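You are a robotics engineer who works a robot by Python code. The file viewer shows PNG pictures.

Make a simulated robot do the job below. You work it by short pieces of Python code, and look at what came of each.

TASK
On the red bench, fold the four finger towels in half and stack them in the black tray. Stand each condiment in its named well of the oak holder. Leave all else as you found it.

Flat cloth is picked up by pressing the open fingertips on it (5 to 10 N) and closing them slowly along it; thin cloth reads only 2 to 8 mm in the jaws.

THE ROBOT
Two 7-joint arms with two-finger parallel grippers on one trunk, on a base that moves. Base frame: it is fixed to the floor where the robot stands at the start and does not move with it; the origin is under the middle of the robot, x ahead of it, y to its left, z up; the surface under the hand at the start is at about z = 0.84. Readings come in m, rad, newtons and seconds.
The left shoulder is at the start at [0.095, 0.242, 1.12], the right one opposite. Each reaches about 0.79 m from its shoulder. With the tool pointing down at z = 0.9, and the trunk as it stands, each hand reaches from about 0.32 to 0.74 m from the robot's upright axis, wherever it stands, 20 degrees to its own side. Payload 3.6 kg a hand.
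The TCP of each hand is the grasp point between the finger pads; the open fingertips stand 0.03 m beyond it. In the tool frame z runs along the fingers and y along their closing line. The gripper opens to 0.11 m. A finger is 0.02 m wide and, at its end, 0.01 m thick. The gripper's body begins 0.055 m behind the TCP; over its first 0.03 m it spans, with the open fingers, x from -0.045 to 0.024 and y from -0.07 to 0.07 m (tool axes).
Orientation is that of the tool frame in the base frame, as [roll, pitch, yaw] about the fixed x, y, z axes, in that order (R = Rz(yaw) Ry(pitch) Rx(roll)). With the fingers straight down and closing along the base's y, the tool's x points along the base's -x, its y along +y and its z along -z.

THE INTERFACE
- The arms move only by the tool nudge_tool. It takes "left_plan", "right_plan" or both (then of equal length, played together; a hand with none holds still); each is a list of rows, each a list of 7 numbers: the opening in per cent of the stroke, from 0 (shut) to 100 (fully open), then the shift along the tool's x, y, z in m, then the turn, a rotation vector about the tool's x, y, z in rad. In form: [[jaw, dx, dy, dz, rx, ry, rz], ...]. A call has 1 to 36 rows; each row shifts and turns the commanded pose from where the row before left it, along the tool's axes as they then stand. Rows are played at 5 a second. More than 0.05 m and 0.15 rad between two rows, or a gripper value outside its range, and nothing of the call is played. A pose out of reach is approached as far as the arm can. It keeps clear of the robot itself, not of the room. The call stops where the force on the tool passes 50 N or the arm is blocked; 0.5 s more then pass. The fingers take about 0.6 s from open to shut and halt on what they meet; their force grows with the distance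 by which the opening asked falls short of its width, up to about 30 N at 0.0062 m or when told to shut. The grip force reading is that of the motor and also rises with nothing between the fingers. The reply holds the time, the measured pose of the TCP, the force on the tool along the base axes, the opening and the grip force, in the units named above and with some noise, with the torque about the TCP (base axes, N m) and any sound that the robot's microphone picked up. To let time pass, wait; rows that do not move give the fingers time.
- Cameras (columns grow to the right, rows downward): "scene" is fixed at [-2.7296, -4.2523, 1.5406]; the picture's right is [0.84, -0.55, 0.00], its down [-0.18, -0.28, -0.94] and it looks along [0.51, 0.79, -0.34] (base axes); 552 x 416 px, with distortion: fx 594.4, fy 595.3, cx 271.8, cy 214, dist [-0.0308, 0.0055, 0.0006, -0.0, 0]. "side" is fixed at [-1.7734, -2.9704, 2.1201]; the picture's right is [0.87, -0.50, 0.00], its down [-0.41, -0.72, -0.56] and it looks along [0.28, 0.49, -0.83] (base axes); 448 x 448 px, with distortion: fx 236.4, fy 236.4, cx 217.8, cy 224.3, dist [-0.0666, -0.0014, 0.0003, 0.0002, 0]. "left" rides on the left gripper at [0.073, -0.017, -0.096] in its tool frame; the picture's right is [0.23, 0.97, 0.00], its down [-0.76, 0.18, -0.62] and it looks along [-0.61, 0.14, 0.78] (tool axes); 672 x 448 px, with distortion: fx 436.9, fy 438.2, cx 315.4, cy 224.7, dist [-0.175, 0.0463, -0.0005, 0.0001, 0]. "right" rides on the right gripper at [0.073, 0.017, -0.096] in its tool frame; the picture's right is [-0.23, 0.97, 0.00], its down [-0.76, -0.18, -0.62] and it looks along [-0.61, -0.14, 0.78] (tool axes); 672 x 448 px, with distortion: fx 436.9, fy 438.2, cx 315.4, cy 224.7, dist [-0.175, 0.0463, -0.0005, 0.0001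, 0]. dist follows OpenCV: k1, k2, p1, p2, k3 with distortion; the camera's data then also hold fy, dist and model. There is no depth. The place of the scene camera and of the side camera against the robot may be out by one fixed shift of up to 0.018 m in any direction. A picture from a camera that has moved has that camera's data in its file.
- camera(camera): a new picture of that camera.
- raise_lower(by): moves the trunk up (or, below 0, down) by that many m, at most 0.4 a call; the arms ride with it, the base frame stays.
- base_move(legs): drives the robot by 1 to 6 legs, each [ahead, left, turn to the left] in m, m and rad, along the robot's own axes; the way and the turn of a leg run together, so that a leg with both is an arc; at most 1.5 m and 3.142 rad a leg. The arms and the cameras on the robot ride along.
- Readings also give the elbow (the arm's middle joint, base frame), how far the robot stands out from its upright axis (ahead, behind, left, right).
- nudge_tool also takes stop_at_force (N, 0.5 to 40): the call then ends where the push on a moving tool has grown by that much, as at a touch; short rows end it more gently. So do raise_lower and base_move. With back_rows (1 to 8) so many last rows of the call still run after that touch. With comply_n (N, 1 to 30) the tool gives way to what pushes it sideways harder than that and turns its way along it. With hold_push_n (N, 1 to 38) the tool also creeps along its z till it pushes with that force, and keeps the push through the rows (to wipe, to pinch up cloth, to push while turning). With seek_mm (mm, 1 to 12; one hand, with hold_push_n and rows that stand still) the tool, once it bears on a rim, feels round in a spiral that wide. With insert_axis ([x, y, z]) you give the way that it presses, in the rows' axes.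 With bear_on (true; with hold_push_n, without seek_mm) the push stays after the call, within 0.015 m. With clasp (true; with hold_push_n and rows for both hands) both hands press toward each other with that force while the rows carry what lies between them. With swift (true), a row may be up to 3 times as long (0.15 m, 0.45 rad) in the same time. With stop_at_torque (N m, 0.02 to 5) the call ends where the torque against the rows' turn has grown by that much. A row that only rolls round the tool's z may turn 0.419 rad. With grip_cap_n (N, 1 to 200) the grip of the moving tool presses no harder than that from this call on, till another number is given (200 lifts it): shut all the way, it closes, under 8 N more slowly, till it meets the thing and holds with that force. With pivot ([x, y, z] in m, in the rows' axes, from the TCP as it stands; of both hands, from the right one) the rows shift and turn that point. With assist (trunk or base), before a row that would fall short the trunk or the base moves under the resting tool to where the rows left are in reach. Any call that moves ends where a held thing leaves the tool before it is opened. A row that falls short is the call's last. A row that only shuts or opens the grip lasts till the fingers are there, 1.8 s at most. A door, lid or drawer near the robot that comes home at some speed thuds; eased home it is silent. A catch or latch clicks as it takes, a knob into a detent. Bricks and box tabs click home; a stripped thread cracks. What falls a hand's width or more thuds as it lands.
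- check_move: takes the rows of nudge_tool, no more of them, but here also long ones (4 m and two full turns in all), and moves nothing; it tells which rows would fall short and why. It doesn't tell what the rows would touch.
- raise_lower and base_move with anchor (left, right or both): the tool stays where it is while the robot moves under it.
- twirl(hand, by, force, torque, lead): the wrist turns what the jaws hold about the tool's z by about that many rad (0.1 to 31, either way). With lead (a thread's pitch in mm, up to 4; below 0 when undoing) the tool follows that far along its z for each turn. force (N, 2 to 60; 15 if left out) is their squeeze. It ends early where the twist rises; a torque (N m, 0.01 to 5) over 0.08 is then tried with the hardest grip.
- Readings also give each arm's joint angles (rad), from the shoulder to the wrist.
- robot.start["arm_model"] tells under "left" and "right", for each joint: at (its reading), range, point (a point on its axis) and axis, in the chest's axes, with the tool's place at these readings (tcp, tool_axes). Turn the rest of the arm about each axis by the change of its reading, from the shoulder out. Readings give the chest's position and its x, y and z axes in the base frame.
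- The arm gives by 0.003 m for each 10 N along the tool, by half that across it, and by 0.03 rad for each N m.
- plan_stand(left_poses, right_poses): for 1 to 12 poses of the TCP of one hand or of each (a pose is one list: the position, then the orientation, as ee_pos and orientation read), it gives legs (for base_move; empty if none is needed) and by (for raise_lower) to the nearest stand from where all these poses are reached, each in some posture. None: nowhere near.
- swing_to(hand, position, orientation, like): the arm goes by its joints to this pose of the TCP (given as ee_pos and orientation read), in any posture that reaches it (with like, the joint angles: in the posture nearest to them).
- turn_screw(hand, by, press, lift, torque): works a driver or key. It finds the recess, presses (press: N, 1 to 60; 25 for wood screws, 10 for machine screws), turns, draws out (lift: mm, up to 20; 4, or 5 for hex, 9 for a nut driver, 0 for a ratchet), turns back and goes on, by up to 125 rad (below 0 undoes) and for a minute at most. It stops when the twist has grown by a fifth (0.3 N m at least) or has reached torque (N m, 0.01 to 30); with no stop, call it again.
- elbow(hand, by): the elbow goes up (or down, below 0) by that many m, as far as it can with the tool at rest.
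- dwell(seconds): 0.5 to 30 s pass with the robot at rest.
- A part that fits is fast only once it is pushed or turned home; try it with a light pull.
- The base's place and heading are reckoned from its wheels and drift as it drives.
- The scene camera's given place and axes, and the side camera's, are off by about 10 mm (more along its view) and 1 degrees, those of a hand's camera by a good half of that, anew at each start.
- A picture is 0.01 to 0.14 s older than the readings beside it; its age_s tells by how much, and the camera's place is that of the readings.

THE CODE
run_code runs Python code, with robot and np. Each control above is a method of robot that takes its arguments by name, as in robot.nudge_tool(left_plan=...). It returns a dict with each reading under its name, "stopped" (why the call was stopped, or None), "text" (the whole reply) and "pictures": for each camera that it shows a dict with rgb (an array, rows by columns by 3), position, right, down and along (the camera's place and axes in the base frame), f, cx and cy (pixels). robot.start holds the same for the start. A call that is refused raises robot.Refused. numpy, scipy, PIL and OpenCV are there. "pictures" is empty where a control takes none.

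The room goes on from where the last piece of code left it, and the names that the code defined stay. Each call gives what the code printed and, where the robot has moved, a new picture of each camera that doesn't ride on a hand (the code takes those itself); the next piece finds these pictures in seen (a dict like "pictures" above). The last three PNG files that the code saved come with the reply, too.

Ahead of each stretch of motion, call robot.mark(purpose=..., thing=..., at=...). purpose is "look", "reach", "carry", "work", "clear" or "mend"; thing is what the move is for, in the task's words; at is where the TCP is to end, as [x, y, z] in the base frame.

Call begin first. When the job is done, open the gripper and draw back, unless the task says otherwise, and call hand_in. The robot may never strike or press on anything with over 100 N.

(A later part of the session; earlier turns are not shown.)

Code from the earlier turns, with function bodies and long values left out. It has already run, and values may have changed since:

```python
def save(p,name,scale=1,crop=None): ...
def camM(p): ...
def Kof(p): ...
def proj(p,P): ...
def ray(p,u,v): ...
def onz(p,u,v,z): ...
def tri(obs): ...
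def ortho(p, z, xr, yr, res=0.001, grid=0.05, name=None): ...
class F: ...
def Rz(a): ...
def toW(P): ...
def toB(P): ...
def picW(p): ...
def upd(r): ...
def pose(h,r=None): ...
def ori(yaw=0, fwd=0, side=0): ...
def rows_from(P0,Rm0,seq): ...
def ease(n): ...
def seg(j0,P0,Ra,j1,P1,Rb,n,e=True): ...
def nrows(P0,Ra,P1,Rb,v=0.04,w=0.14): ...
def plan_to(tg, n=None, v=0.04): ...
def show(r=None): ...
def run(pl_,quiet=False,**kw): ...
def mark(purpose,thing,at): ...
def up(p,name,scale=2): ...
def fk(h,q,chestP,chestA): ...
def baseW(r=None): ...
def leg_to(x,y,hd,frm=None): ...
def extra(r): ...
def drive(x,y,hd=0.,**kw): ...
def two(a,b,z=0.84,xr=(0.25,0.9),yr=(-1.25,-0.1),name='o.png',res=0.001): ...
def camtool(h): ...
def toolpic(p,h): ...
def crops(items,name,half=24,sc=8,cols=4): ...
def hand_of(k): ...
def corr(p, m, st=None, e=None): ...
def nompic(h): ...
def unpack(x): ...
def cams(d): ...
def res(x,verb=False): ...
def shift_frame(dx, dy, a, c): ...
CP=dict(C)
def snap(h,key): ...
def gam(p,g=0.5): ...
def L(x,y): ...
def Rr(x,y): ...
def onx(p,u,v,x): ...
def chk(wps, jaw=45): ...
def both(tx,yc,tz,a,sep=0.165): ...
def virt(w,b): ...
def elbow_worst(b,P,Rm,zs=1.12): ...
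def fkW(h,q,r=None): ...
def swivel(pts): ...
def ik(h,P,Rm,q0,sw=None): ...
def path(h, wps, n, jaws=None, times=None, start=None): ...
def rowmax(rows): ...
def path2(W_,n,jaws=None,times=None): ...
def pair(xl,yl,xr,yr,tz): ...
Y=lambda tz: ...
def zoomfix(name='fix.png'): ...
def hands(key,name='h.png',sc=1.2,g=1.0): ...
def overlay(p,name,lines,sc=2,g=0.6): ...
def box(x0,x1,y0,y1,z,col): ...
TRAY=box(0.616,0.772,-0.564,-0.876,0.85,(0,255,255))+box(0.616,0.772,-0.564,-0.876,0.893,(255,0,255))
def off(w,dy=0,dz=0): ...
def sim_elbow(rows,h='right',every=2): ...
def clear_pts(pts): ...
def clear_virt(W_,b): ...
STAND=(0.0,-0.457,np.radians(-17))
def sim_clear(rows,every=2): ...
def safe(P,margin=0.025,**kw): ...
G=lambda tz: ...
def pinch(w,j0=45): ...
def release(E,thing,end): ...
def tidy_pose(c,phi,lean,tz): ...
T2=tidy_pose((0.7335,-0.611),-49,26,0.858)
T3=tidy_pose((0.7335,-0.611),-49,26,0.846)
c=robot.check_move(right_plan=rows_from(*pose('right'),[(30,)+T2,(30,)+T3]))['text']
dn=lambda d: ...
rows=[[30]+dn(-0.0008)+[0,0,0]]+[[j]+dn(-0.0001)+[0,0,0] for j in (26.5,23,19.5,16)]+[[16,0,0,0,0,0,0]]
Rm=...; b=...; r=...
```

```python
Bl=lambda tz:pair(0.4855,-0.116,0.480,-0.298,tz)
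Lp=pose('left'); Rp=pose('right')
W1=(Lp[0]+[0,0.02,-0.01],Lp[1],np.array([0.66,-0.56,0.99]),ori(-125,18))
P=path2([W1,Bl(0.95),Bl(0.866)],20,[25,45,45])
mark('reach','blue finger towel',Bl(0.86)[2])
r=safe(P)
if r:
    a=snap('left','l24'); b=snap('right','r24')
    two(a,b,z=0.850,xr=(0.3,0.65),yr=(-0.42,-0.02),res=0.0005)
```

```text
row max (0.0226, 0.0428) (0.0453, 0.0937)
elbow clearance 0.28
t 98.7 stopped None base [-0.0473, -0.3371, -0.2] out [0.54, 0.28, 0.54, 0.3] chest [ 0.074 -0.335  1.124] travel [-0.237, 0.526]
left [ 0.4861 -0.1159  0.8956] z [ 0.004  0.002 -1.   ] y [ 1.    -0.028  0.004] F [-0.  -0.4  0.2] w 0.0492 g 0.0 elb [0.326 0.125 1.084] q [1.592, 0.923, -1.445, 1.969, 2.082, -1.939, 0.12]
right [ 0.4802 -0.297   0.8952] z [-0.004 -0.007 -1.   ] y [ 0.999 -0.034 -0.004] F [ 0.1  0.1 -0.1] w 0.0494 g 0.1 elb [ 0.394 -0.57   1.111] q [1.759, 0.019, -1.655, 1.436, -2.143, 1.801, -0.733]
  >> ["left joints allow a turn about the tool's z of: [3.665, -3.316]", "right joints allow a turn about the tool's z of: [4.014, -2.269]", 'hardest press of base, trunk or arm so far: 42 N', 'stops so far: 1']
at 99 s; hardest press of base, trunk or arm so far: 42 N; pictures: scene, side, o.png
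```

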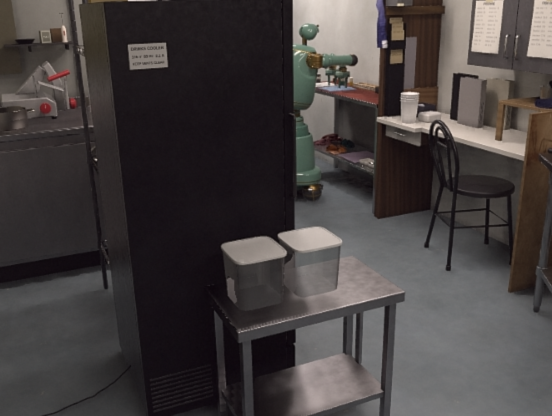

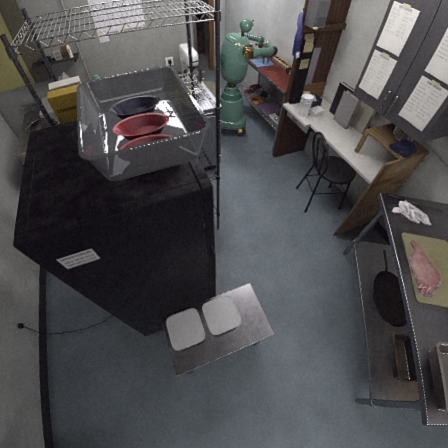

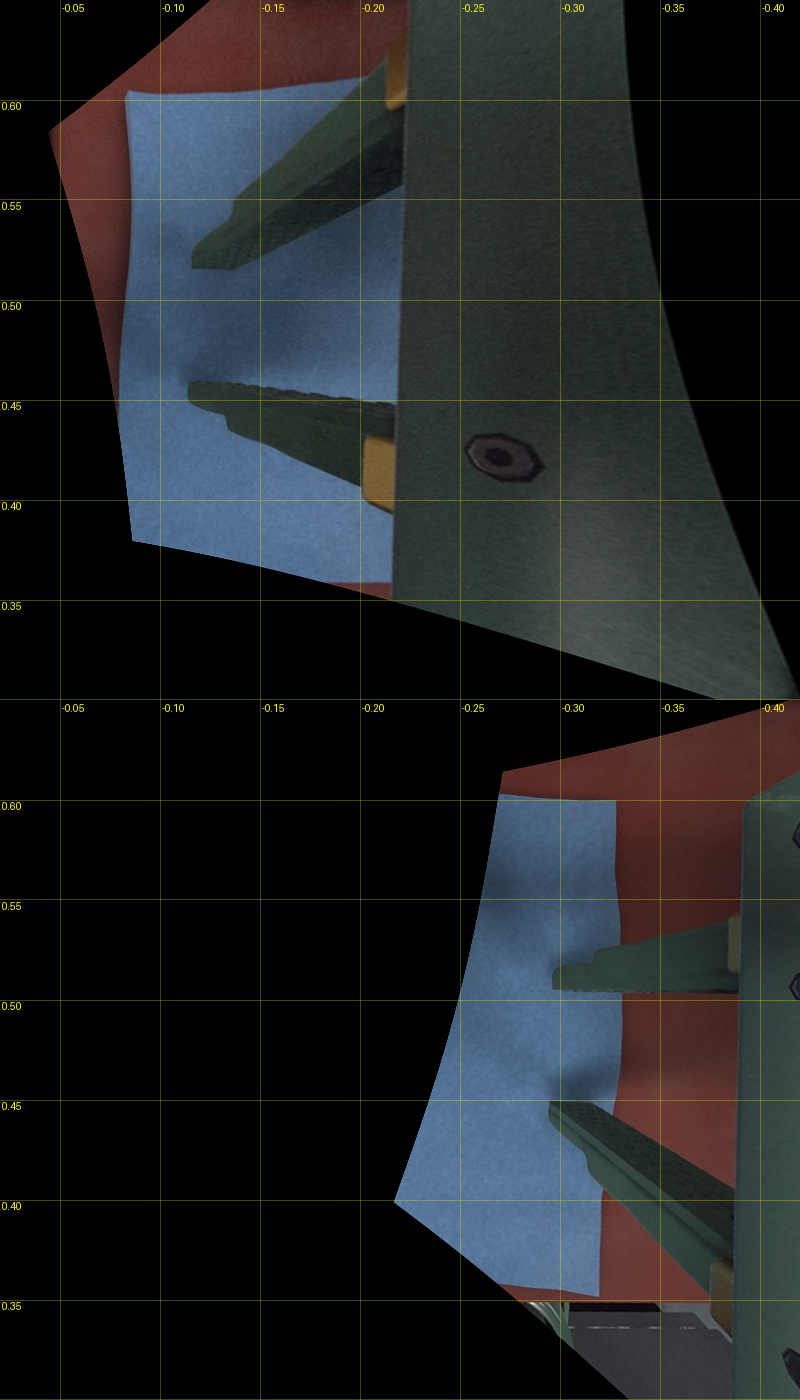

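```python
mark('work','blue finger towel',[0.485,-0.297,0.876])
r=pinch(pair(0.488,-0.114,0.485,-0.297,0.853))
a=snap('left','l25'); b=snap('right','r25')
two(a,b,z=0.850,xr=(0.3,0.65),yr=(-0.42,-0.02),res=0.0005)
```

```text
row max (0.0054, 0.005) (0.0055, 0.0079)
t 107.4 stopped None base [-0.0473, -0.3371, -0.2] out [0.54, 0.28, 0.54, 0.3] chest [ 0.073 -0.335  1.124] travel [-0.237, 0.526]
left [ 0.4876 -0.115   0.8769] z [ 0.002 -0.002 -1.   ] y [ 1.    -0.016  0.002] F [ 2.  -1.3  6.8] w 0.0065 g 13.2 elb [0.325 0.125 1.073] q [1.543, 0.92, -1.443, 1.946, 2.023, -1.897, 0.093]
right [ 0.484  -0.2959  0.8772] z [ 0.004  0.007 -1.   ] y [ 1.    -0.015  0.004] F [-2.4 -0.1  7.7] w 0.0072 g 11.1 elb [ 0.393 -0.57   1.1  ] q [1.724, 0.016, -1.67, 1.415, -2.155, 1.754, -0.745]
  >> ["left joints allow a turn about the tool's z of: [3.491, -2.967]", "right joints allow a turn about the tool's z of: [4.014, -2.269]", 'hardest press of base, trunk or arm so far: 42 N', 'stops so far: 1']
at 107 s; hardest press of base, trunk or arm so far: 42 N; pictures: scene, side, o.png
```

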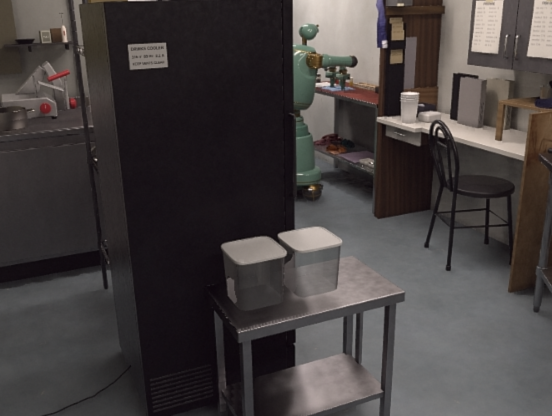

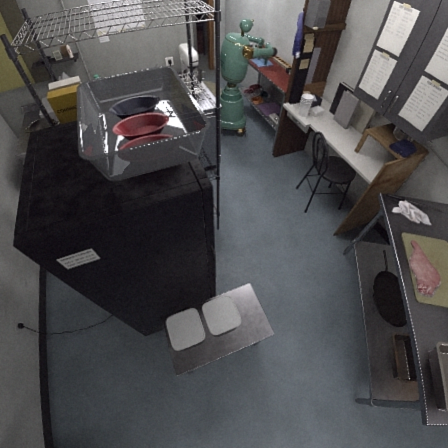

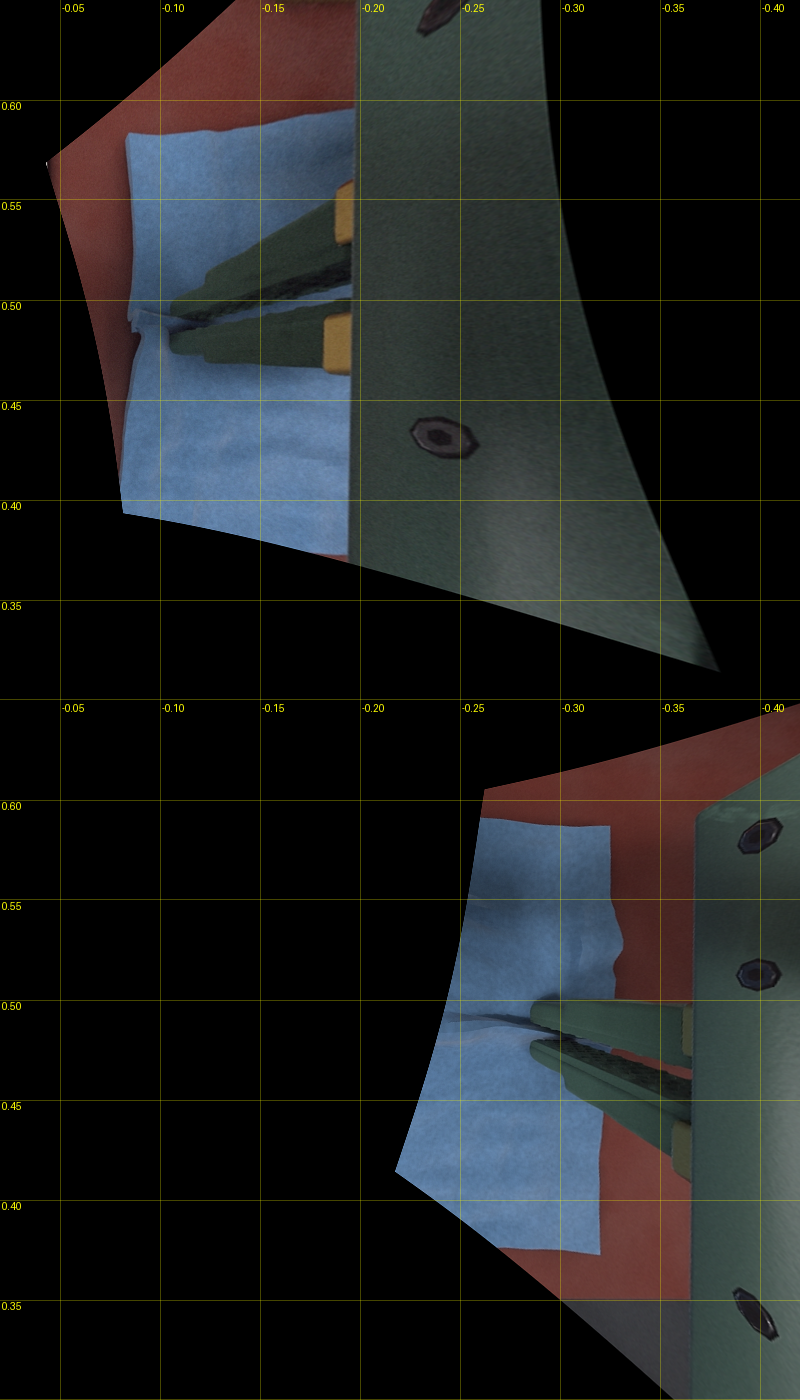

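```python
S2=0.182
mark('work','blue finger towel',both(0.52,-0.32,1.035,6,S2)[2])
P=path2([pair(0.4875,-0.115,0.484,-0.296,0.915),both(0.495,-0.23,1.0,2,S2),both(0.52,-0.32,1.035,6,S2)],14)
r=safe(P)
if r and r['stopped'] is None:
    hands('26',g=0.8); zoomfix()
    if min(r['left_grip_width'],r['right_grip_width'])>0.002:
        mark('carry','blue finger towel',[0.49,-0.66,1.065])
        drive(*STAND)
        a=snap('left','l27'); b=snap('right','r27'); two(gam(a,.7),gam(b,.7),z=0.850,xr=(0.3,0.85),yr=(-1.02,-0.42),res=0.0007)
```

```text
row max (0.0252, 0.0137) (0.0255, 0.0137)
elbow clearance 0.332
t 110.7 stopped None base [-0.0473, -0.3371, -0.2] out [0.58, 0.28, 0.45, 0.38] chest [ 0.075 -0.335  1.121] travel [-0.237, 0.526]
left [ 0.5174 -0.2287  1.0615] z [ 0.092 -0.003 -0.996] y [ 0.996 -0.003  0.092] F [-0.1 -1.4  0.4] w 0.0046 g 29.7 elb [0.383 0.03  1.192] q [2.046, 0.555, -1.487, 1.723, 2.471, -2.129, 0.398]
right [ 0.5182 -0.411   1.062 ] z [ 0.099 -0.002 -0.995] y [ 0.995 -0.001  0.099] F [-0.1  1.3 -0.1] w 0.0043 g 30.1 elb [ 0.366 -0.665  1.217] q [2.117, 0.328, -1.592, 1.555, -2.007, 1.99, -1.045]
  >> ["left joints allow a turn about the tool's z of: [3.84, -3.316]", "right joints allow a turn about the tool's z of: [4.538, -1.92]", 'hardest press of base, trunk or arm so far: 42 N', 'stops so far: 1']
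t 113.3 stopped None base [-0.0697, -0.4576, -0.444] out [0.58, 0.29, 0.45, 0.37] chest [ 0.071 -0.477  1.121] travel [-0.235, 0.528]
left [ 0.5259 -0.4774  1.0616] z [ 0.093 -0.027 -0.995] y [ 0.967 -0.236  0.096] F [-0.2 -1.6  0.4] w 0.0046 g 30.4 elb [ 0.457 -0.194  1.192] q [2.046, 0.559, -1.489, 1.726, 2.47, -2.129, 0.4]
right [ 0.4829 -0.6553  1.062 ] z [ 0.098 -0.027 -0.995] y [ 0.967 -0.235  0.101] F [ 0.1  1.4 -0.6] w 0.0043 g 30.2 elb [ 0.274 -0.866  1.217] q [2.117, 0.328, -1.592, 1.557, -2.009, 1.988, -1.045]
  >> ['hardest press of base, trunk or arm so far: 42 N', 'stops so far: 1']
baseW [-0.003  -0.4554 -0.2959]
at 113 s; hardest press of base, trunk or arm so far: 42 N; pictures: scene, side, h.png, fix.png, o.png
```

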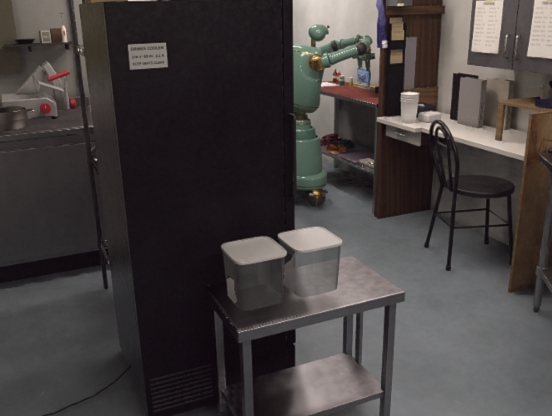

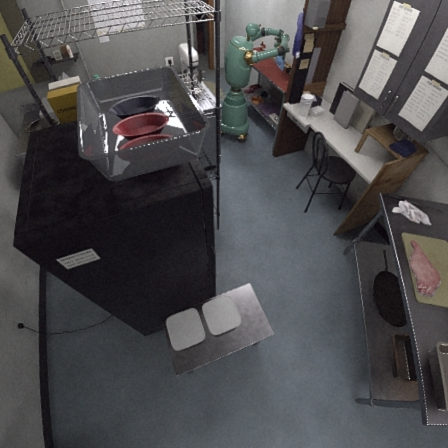

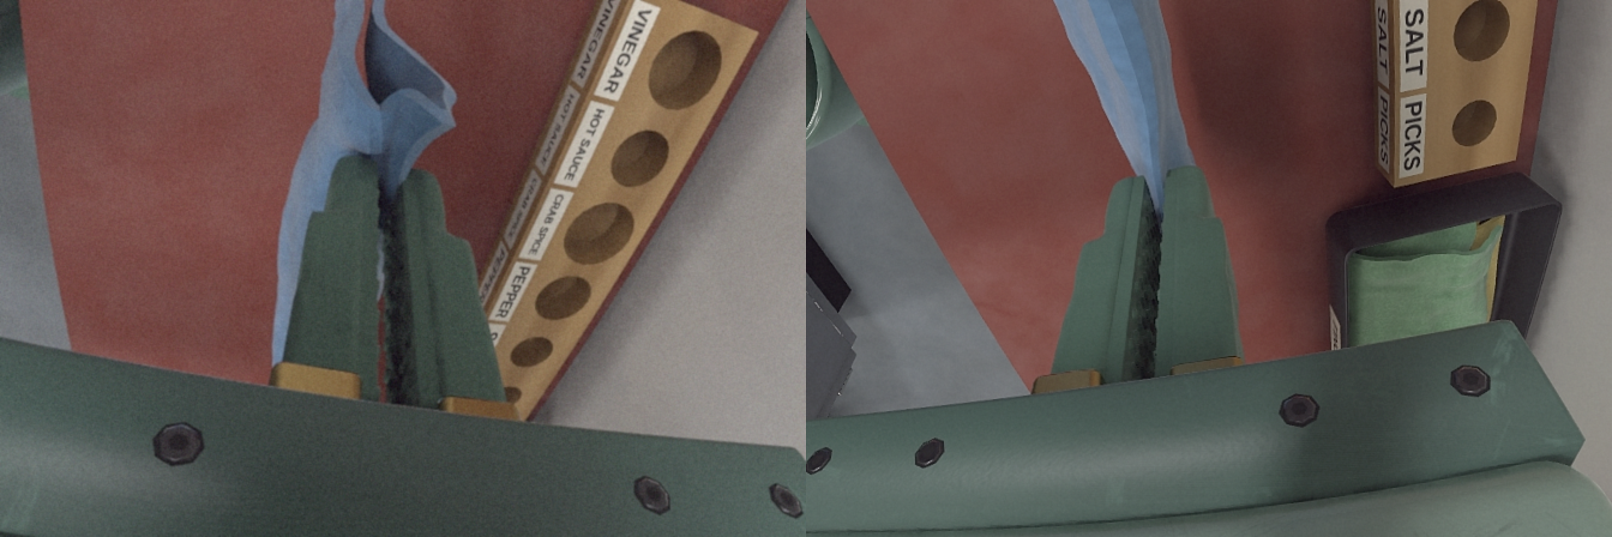

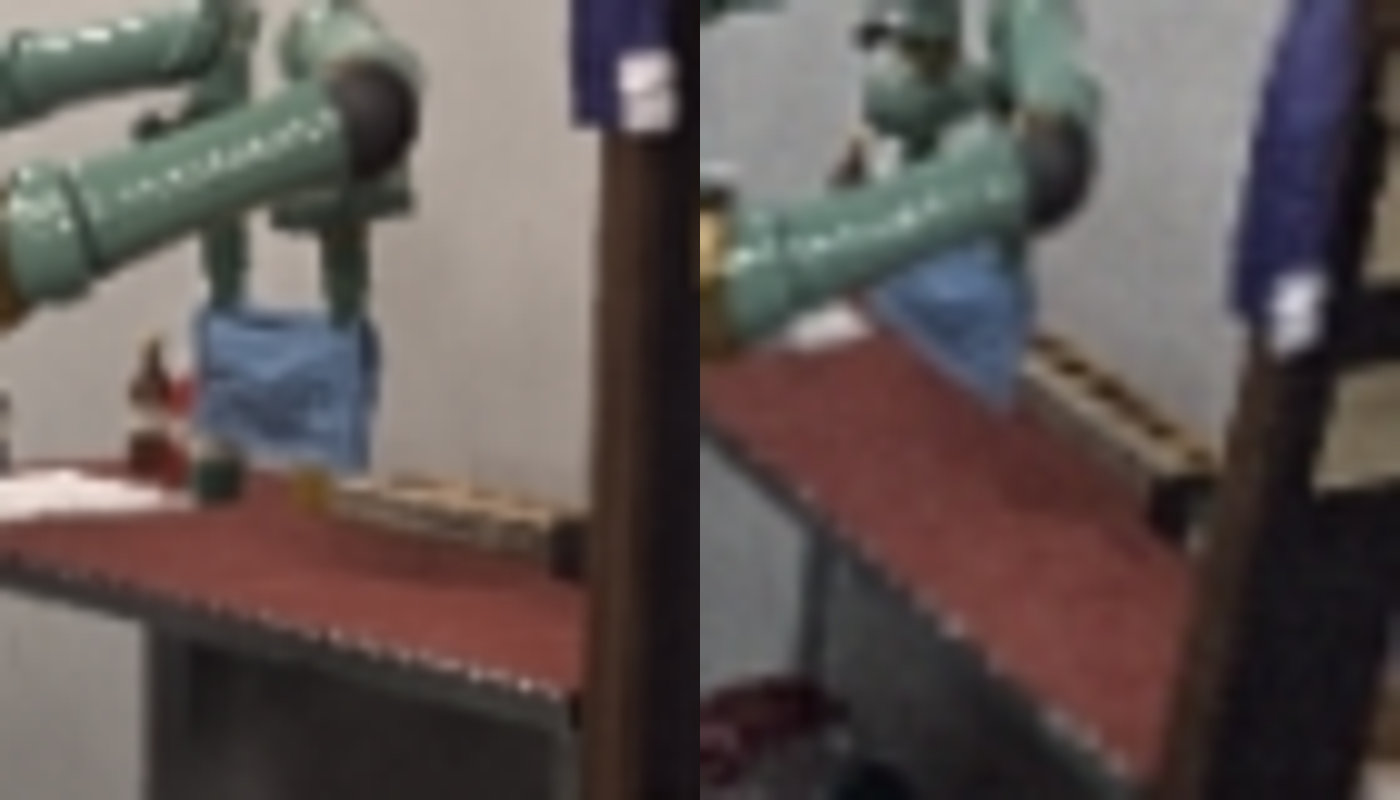

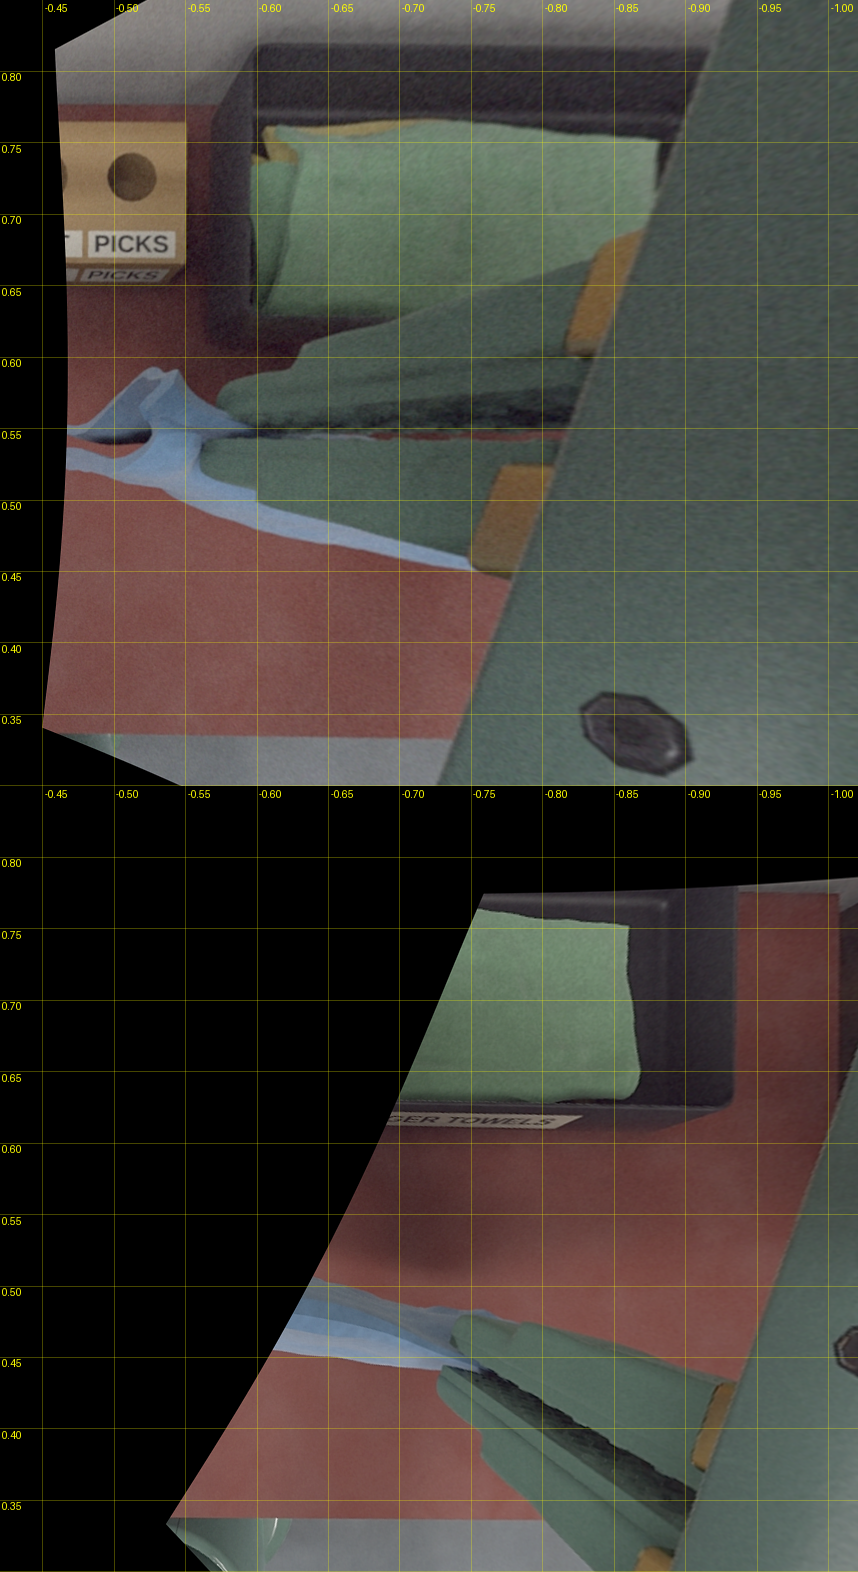

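```python
TY=-0.725
mark('carry','blue finger towel',both(0.752,TY,0.995,42,S2)[2])
P=path2([both(0.60,-0.67,1.045,20,S2),both(0.70,TY,1.042,35,S2),both(0.748,TY,1.02,42,S2),both(0.752,TY,0.995,42,S2)],19)
r=safe(P)
if r:
    a=snap('left','l28'); b=snap('right','r28'); overlay(a,'a.png',TRAY); overlay(b,'b.png',TRAY)
```

```text
row max (0.0247, 0.0562) (0.0245, 0.0562)
elbow clearance 0.11
t 118.1 stopped None base [-0.0697, -0.4576, -0.444] out [0.84, 0.29, 0.3, 0.32] chest [ 0.071 -0.478  1.122] travel [-0.235, 0.528]
left [ 0.7322 -0.6349  1.0164] z [ 0.668 -0.002 -0.744] y [0.744 0.001 0.668] F [ 0.3 -1.7  0.2] w 0.0043 g 29.6 elb [ 0.432 -0.403  1.141] q [1.862, -0.12, -1.578, 0.616, 1.421, -1.497, -0.019]
right [ 0.7318 -0.8169  1.0171] z [ 0.669 -0.001 -0.743] y [ 0.743 -0.004  0.669] F [-1.4  2.5 -1. ] w 0.0043 g 30.1 elb [ 0.315 -0.815  1.135] q [1.829, 0.127, -1.464, 0.515, -2.023, 1.094, -1.744]
  >> ["left joints allow a turn about the tool's z of: [2.967, -2.967]", "right joints allow a turn about the tool's z of: [4.887, -1.222]", 'hardest press of base, trunk or arm so far: 42 N', 'stops so far: 1']
at 118 s; hardest press of base, trunk or arm so far: 42 N; pictures: scene, side, a.png, b.png
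```

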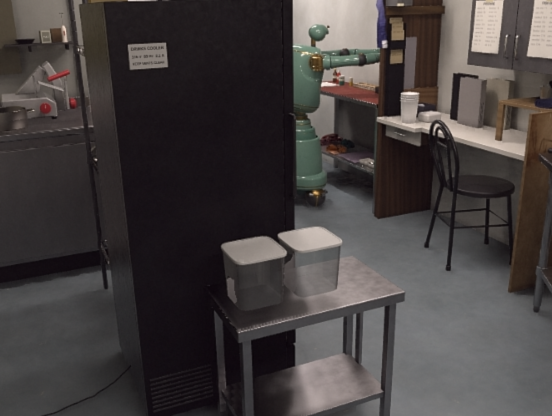

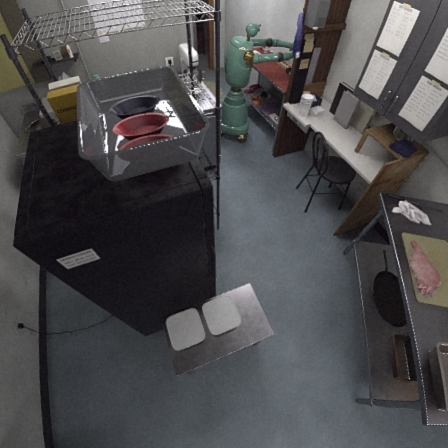

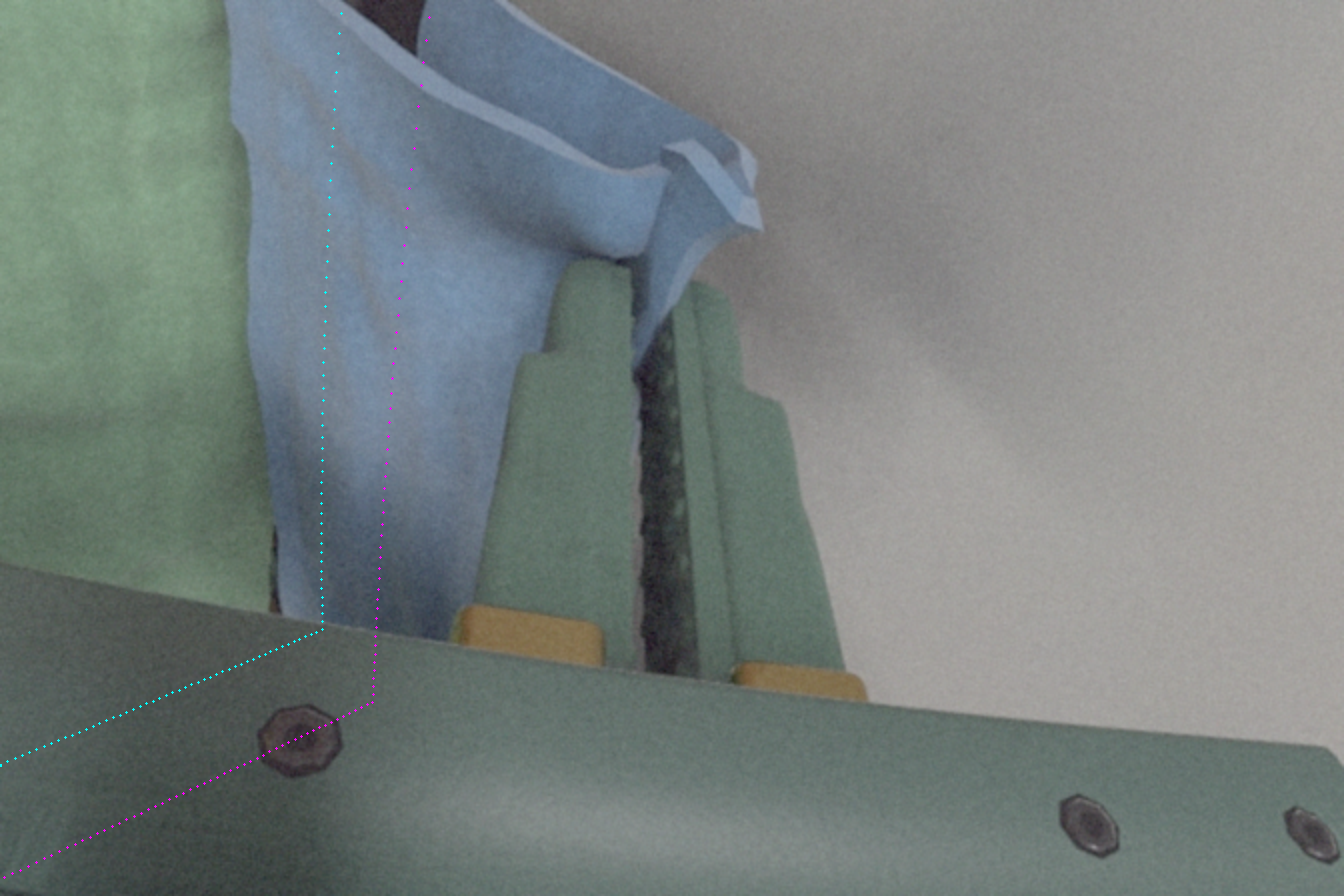

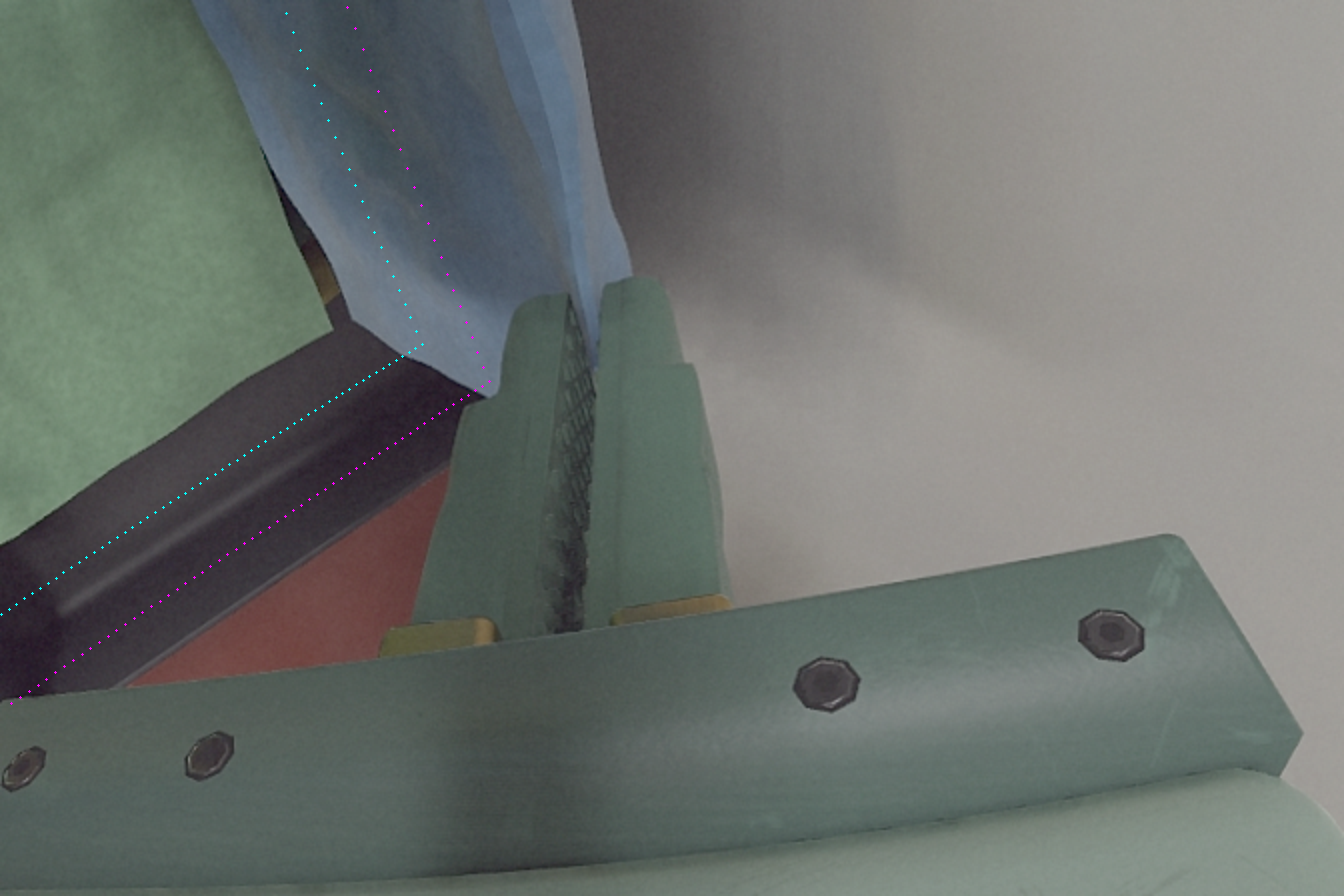

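```python
for z in (0.868,0.878,0.888):
    print(z,[onz(CP['l28'],u/2,v/2,z)[:2] for u,v in ((226,3),(250,250),(280,610))],[onz(CP['r28'],u/2,v/2,z)[:2] for u,v in ((193,3),(352,318))])
print(chk([both(0.764,TY,0.99,45,S2),both(0.764,TY,0.975,45,S2)],0))
```

```text
0.868 [array([ 0.7346, -0.6204]), array([ 0.7406, -0.6835]), array([ 0.7461, -0.8302])] [array([ 0.7446, -0.753 ]), array([ 0.7489, -0.8474])]
0.878 [array([ 0.7309, -0.6179]), array([ 0.7366, -0.6779]), array([ 0.7418, -0.8174])] [array([ 0.742 , -0.7526]), array([ 0.7462, -0.843 ])]
0.888 [array([ 0.7272, -0.6154]), array([ 0.7327, -0.6723]), array([ 0.7376, -0.8046])] [array([ 0.7394, -0.7522]), array([ 0.7434, -0.8386])]
every row is in reach
at 119 s; hardest press of base, trunk or arm so far: 42 N; pictures: scene, side
```

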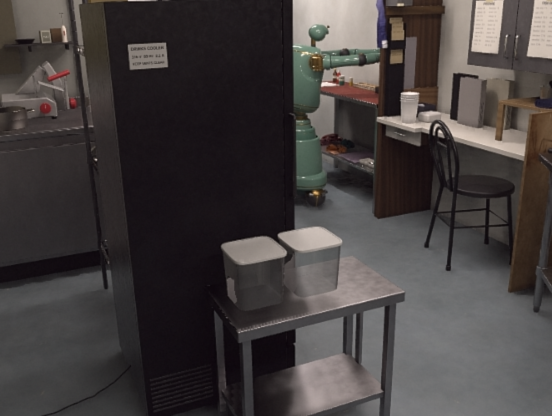

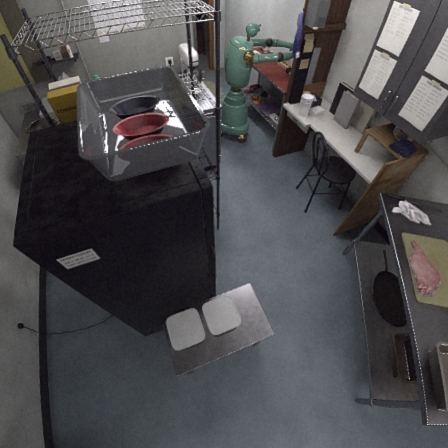

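```python
E=both(0.657,TY,0.897,33,S2)
mark('carry','blue finger towel',E[2])
P=path2([both(0.768,TY,0.996,45,S2),both(0.763,TY,0.981,45,S2),both(0.735,TY,0.963,43,S2),both(0.70,TY,0.938,39,S2),both(0.673,TY,0.914,35,S2),E],21,times=[0,0.17,0.3,0.5,0.7,0.87,1])
r=safe(P)
if r:
    a=snap('left','l29'); b=snap('right','r29')
    overlay(a,'a.png',TRAY); overlay(b,'b.png',TRAY); two(gam(a,.6),gam(b,.6),z=0.872,xr=(0.58,0.82),yr=(-0.92,-0.55),res=0.0004)
```

```text
row max (0.0126, 0.0232) (0.0126, 0.0232)
elbow clearance 0.091
t 123.8 stopped None base [-0.0697, -0.4576, -0.444] out [0.75, 0.29, 0.3, 0.43] chest [ 0.071 -0.478  1.122] travel [-0.235, 0.528]
left [ 0.6412 -0.6338  0.9219] z [ 0.542  0.004 -0.84 ] y [ 0.84  -0.006  0.542] F [ 0.6 -0.5  0.2] w 0.0046 g 30.3 elb [ 0.452 -0.359  1.106] q [1.754, 0.035, -1.648, 1.115, 1.513, -1.674, 0.38]
right [ 0.6406 -0.8163  0.9222] z [ 0.55   0.    -0.835] y [0.835 0.004 0.55 ] F [-0.6  2.  -1. ] w 0.0043 g 29.8 elb [ 0.262 -0.911  1.098] q [1.717, 0.482, -1.574, 1.208, -2.213, 1.168, -1.367]
  >> ["left joints allow a turn about the tool's z of: [3.316, -2.618]", "right joints allow a turn about the tool's z of: [4.712, -1.745]", 'hardest press of base, trunk or arm so far: 42 N', 'stops so far: 1']
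at 124 s; hardest press of base, trunk or arm so far: 42 N; pictures: scene, side, a.png, b.png, o.png
```

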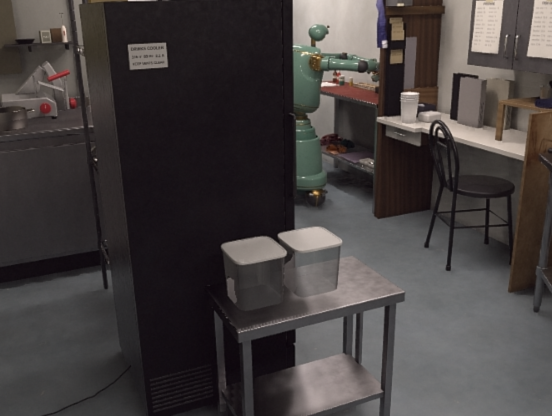

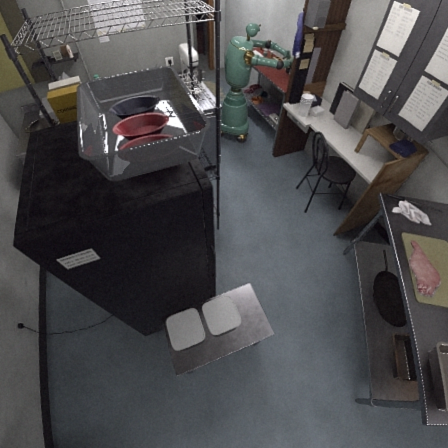

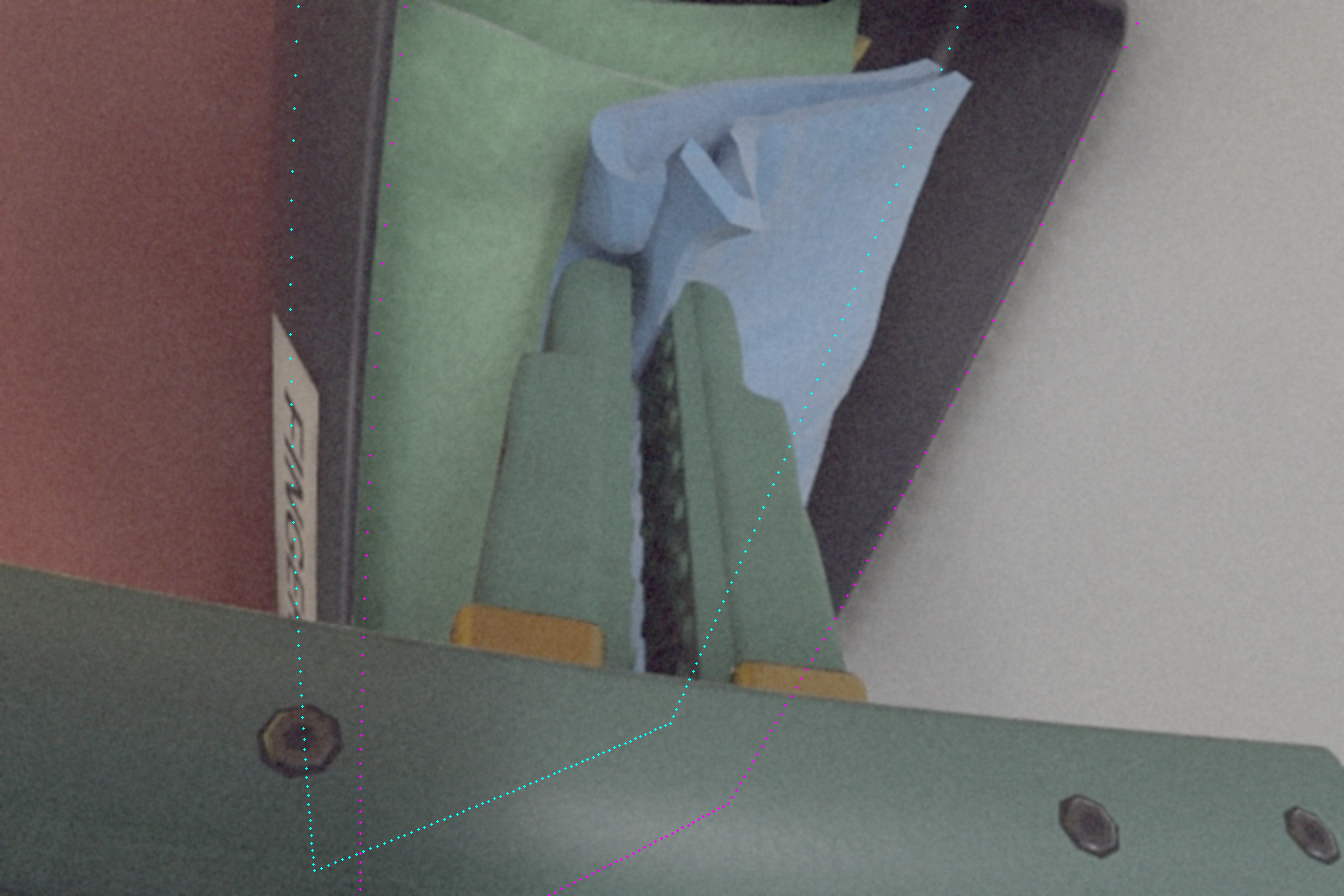

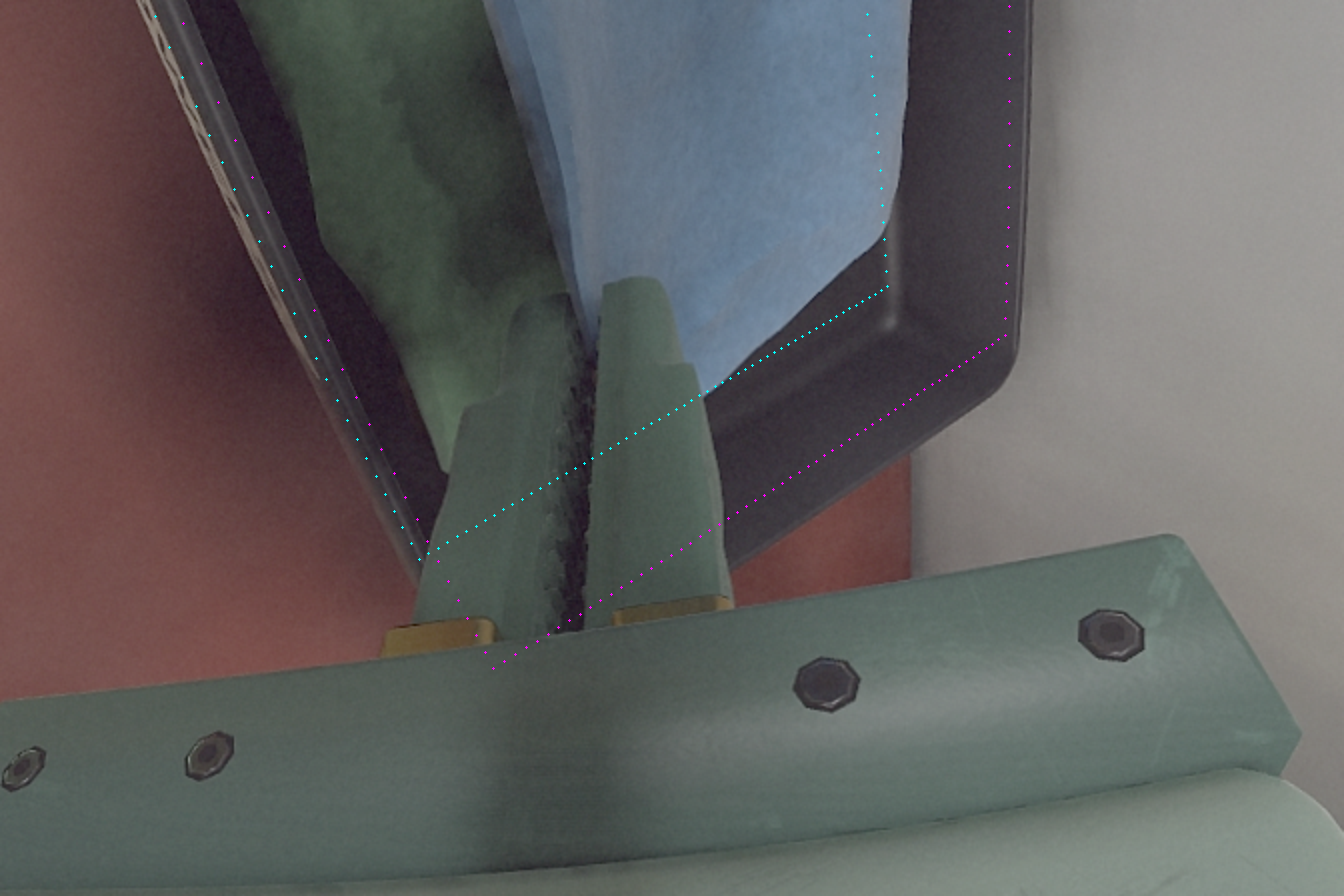

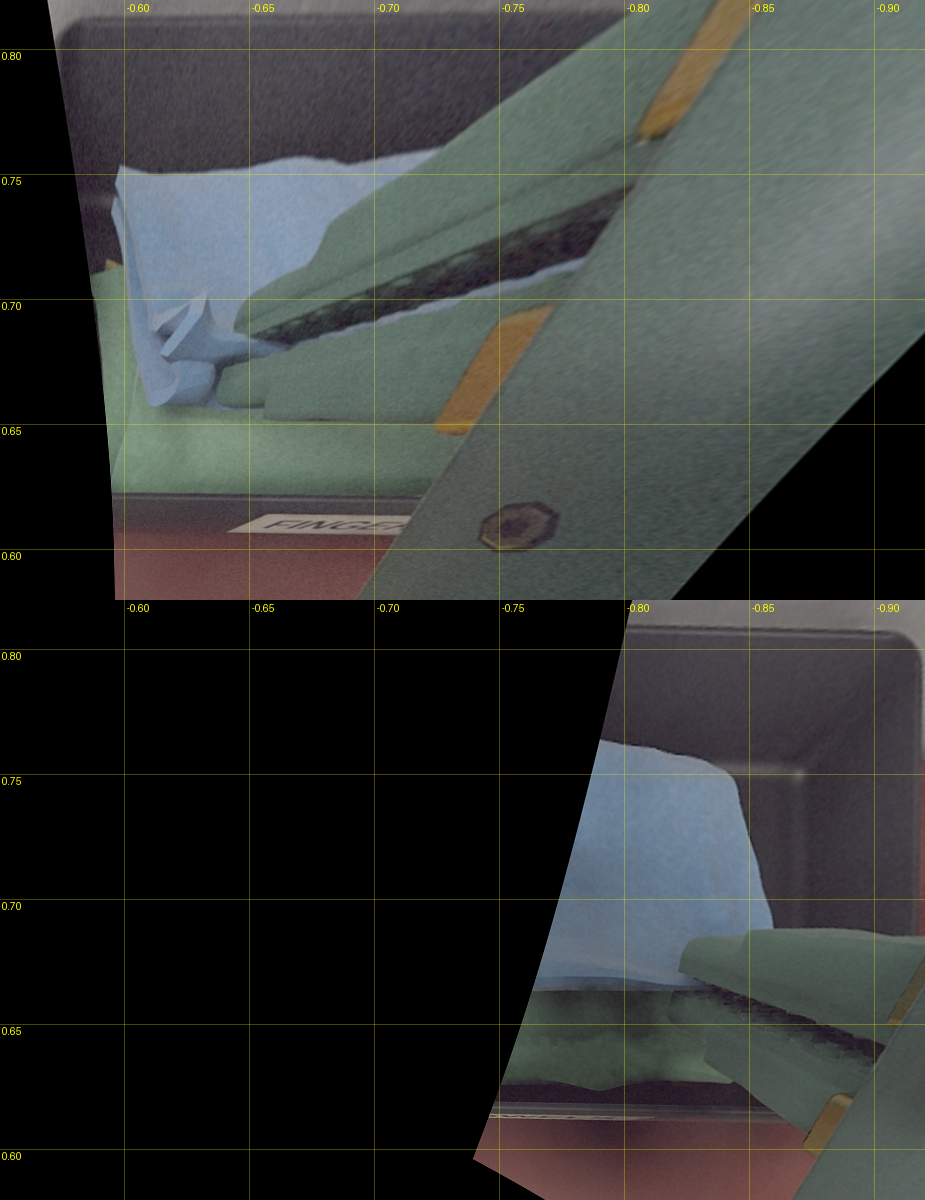

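```python
E=both(0.646,TY,0.889,31,S2)
r=safe(path2([E],3),quiet=True); print(r['left_wrist_force'],r['right_wrist_force'])
if r and r['stopped'] is None:
    r=release(E,'blue finger towel',both(0.52,-0.60,1.07,0,S2))
    a=snap('left','l30'); b=snap('right','r30')
    save(gam(a,.7),'a.png',4,(336,60,672,360)); two(gam(a,.6),gam(b,.6),z=0.870,xr=(0.58,0.82),yr=(-0.92,-0.55),res=0.0004)
    save(gam(b,.7),'b.png',4,(380,0,672,260))
```

```text
row max (0.0054, 0.0135) (0.0052, 0.0174)
elbow clearance 0.088
[0.5, -1.1, 0.2] [-0.2, 1.6, -0.7]
row max (0.0026, 0.0032) (0.0023, 0.0039)
elbow clearance 0.091
[0.5, -0.3, 0.3] [-1.0, 1.3, -0.8] 0.0192 0.019
row max (0.0262, 0.0799) (0.0263, 0.0797)
elbow clearance 0.08
t 130.2 stopped None base [-0.0697, -0.4576, -0.444] out [0.63, 0.29, 0.41, 0.36] chest [ 0.071 -0.478  1.121] travel [-0.235, 0.528]
left [ 0.5209 -0.5077  1.099 ] z [-0.002 -0.007 -1.   ] y [ 1.    -0.006 -0.002] F [-0.1 -0.6  0.6] w 0.0192 g 0.2 elb [ 0.45  -0.231  1.231] q [2.18, 0.428, -1.578, 1.522, 2.677, -2.154, 0.588]
right [ 0.5194 -0.6904  1.0996] z [ 0.006 -0.003 -1.   ] y [ 1.    -0.005  0.006] F [ 0.  -0.1 -0.1] w 0.019 g 0.0 elb [ 0.276 -0.842  1.244] q [2.22, 0.248, -1.716, 1.203, -1.88, 2.084, -1.62]
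  >> ["left joints allow a turn about the tool's z of: [4.014, -2.793]", "right joints allow a turn about the tool's z of: [5.061, -1.396]", 'hardest press of base, trunk or arm so far: 42 N', 'stops so far: 1']
at 130 s; hardest press of base, trunk or arm so far: 42 N; pictures: scene, side, a.png, o.png, b.png
```

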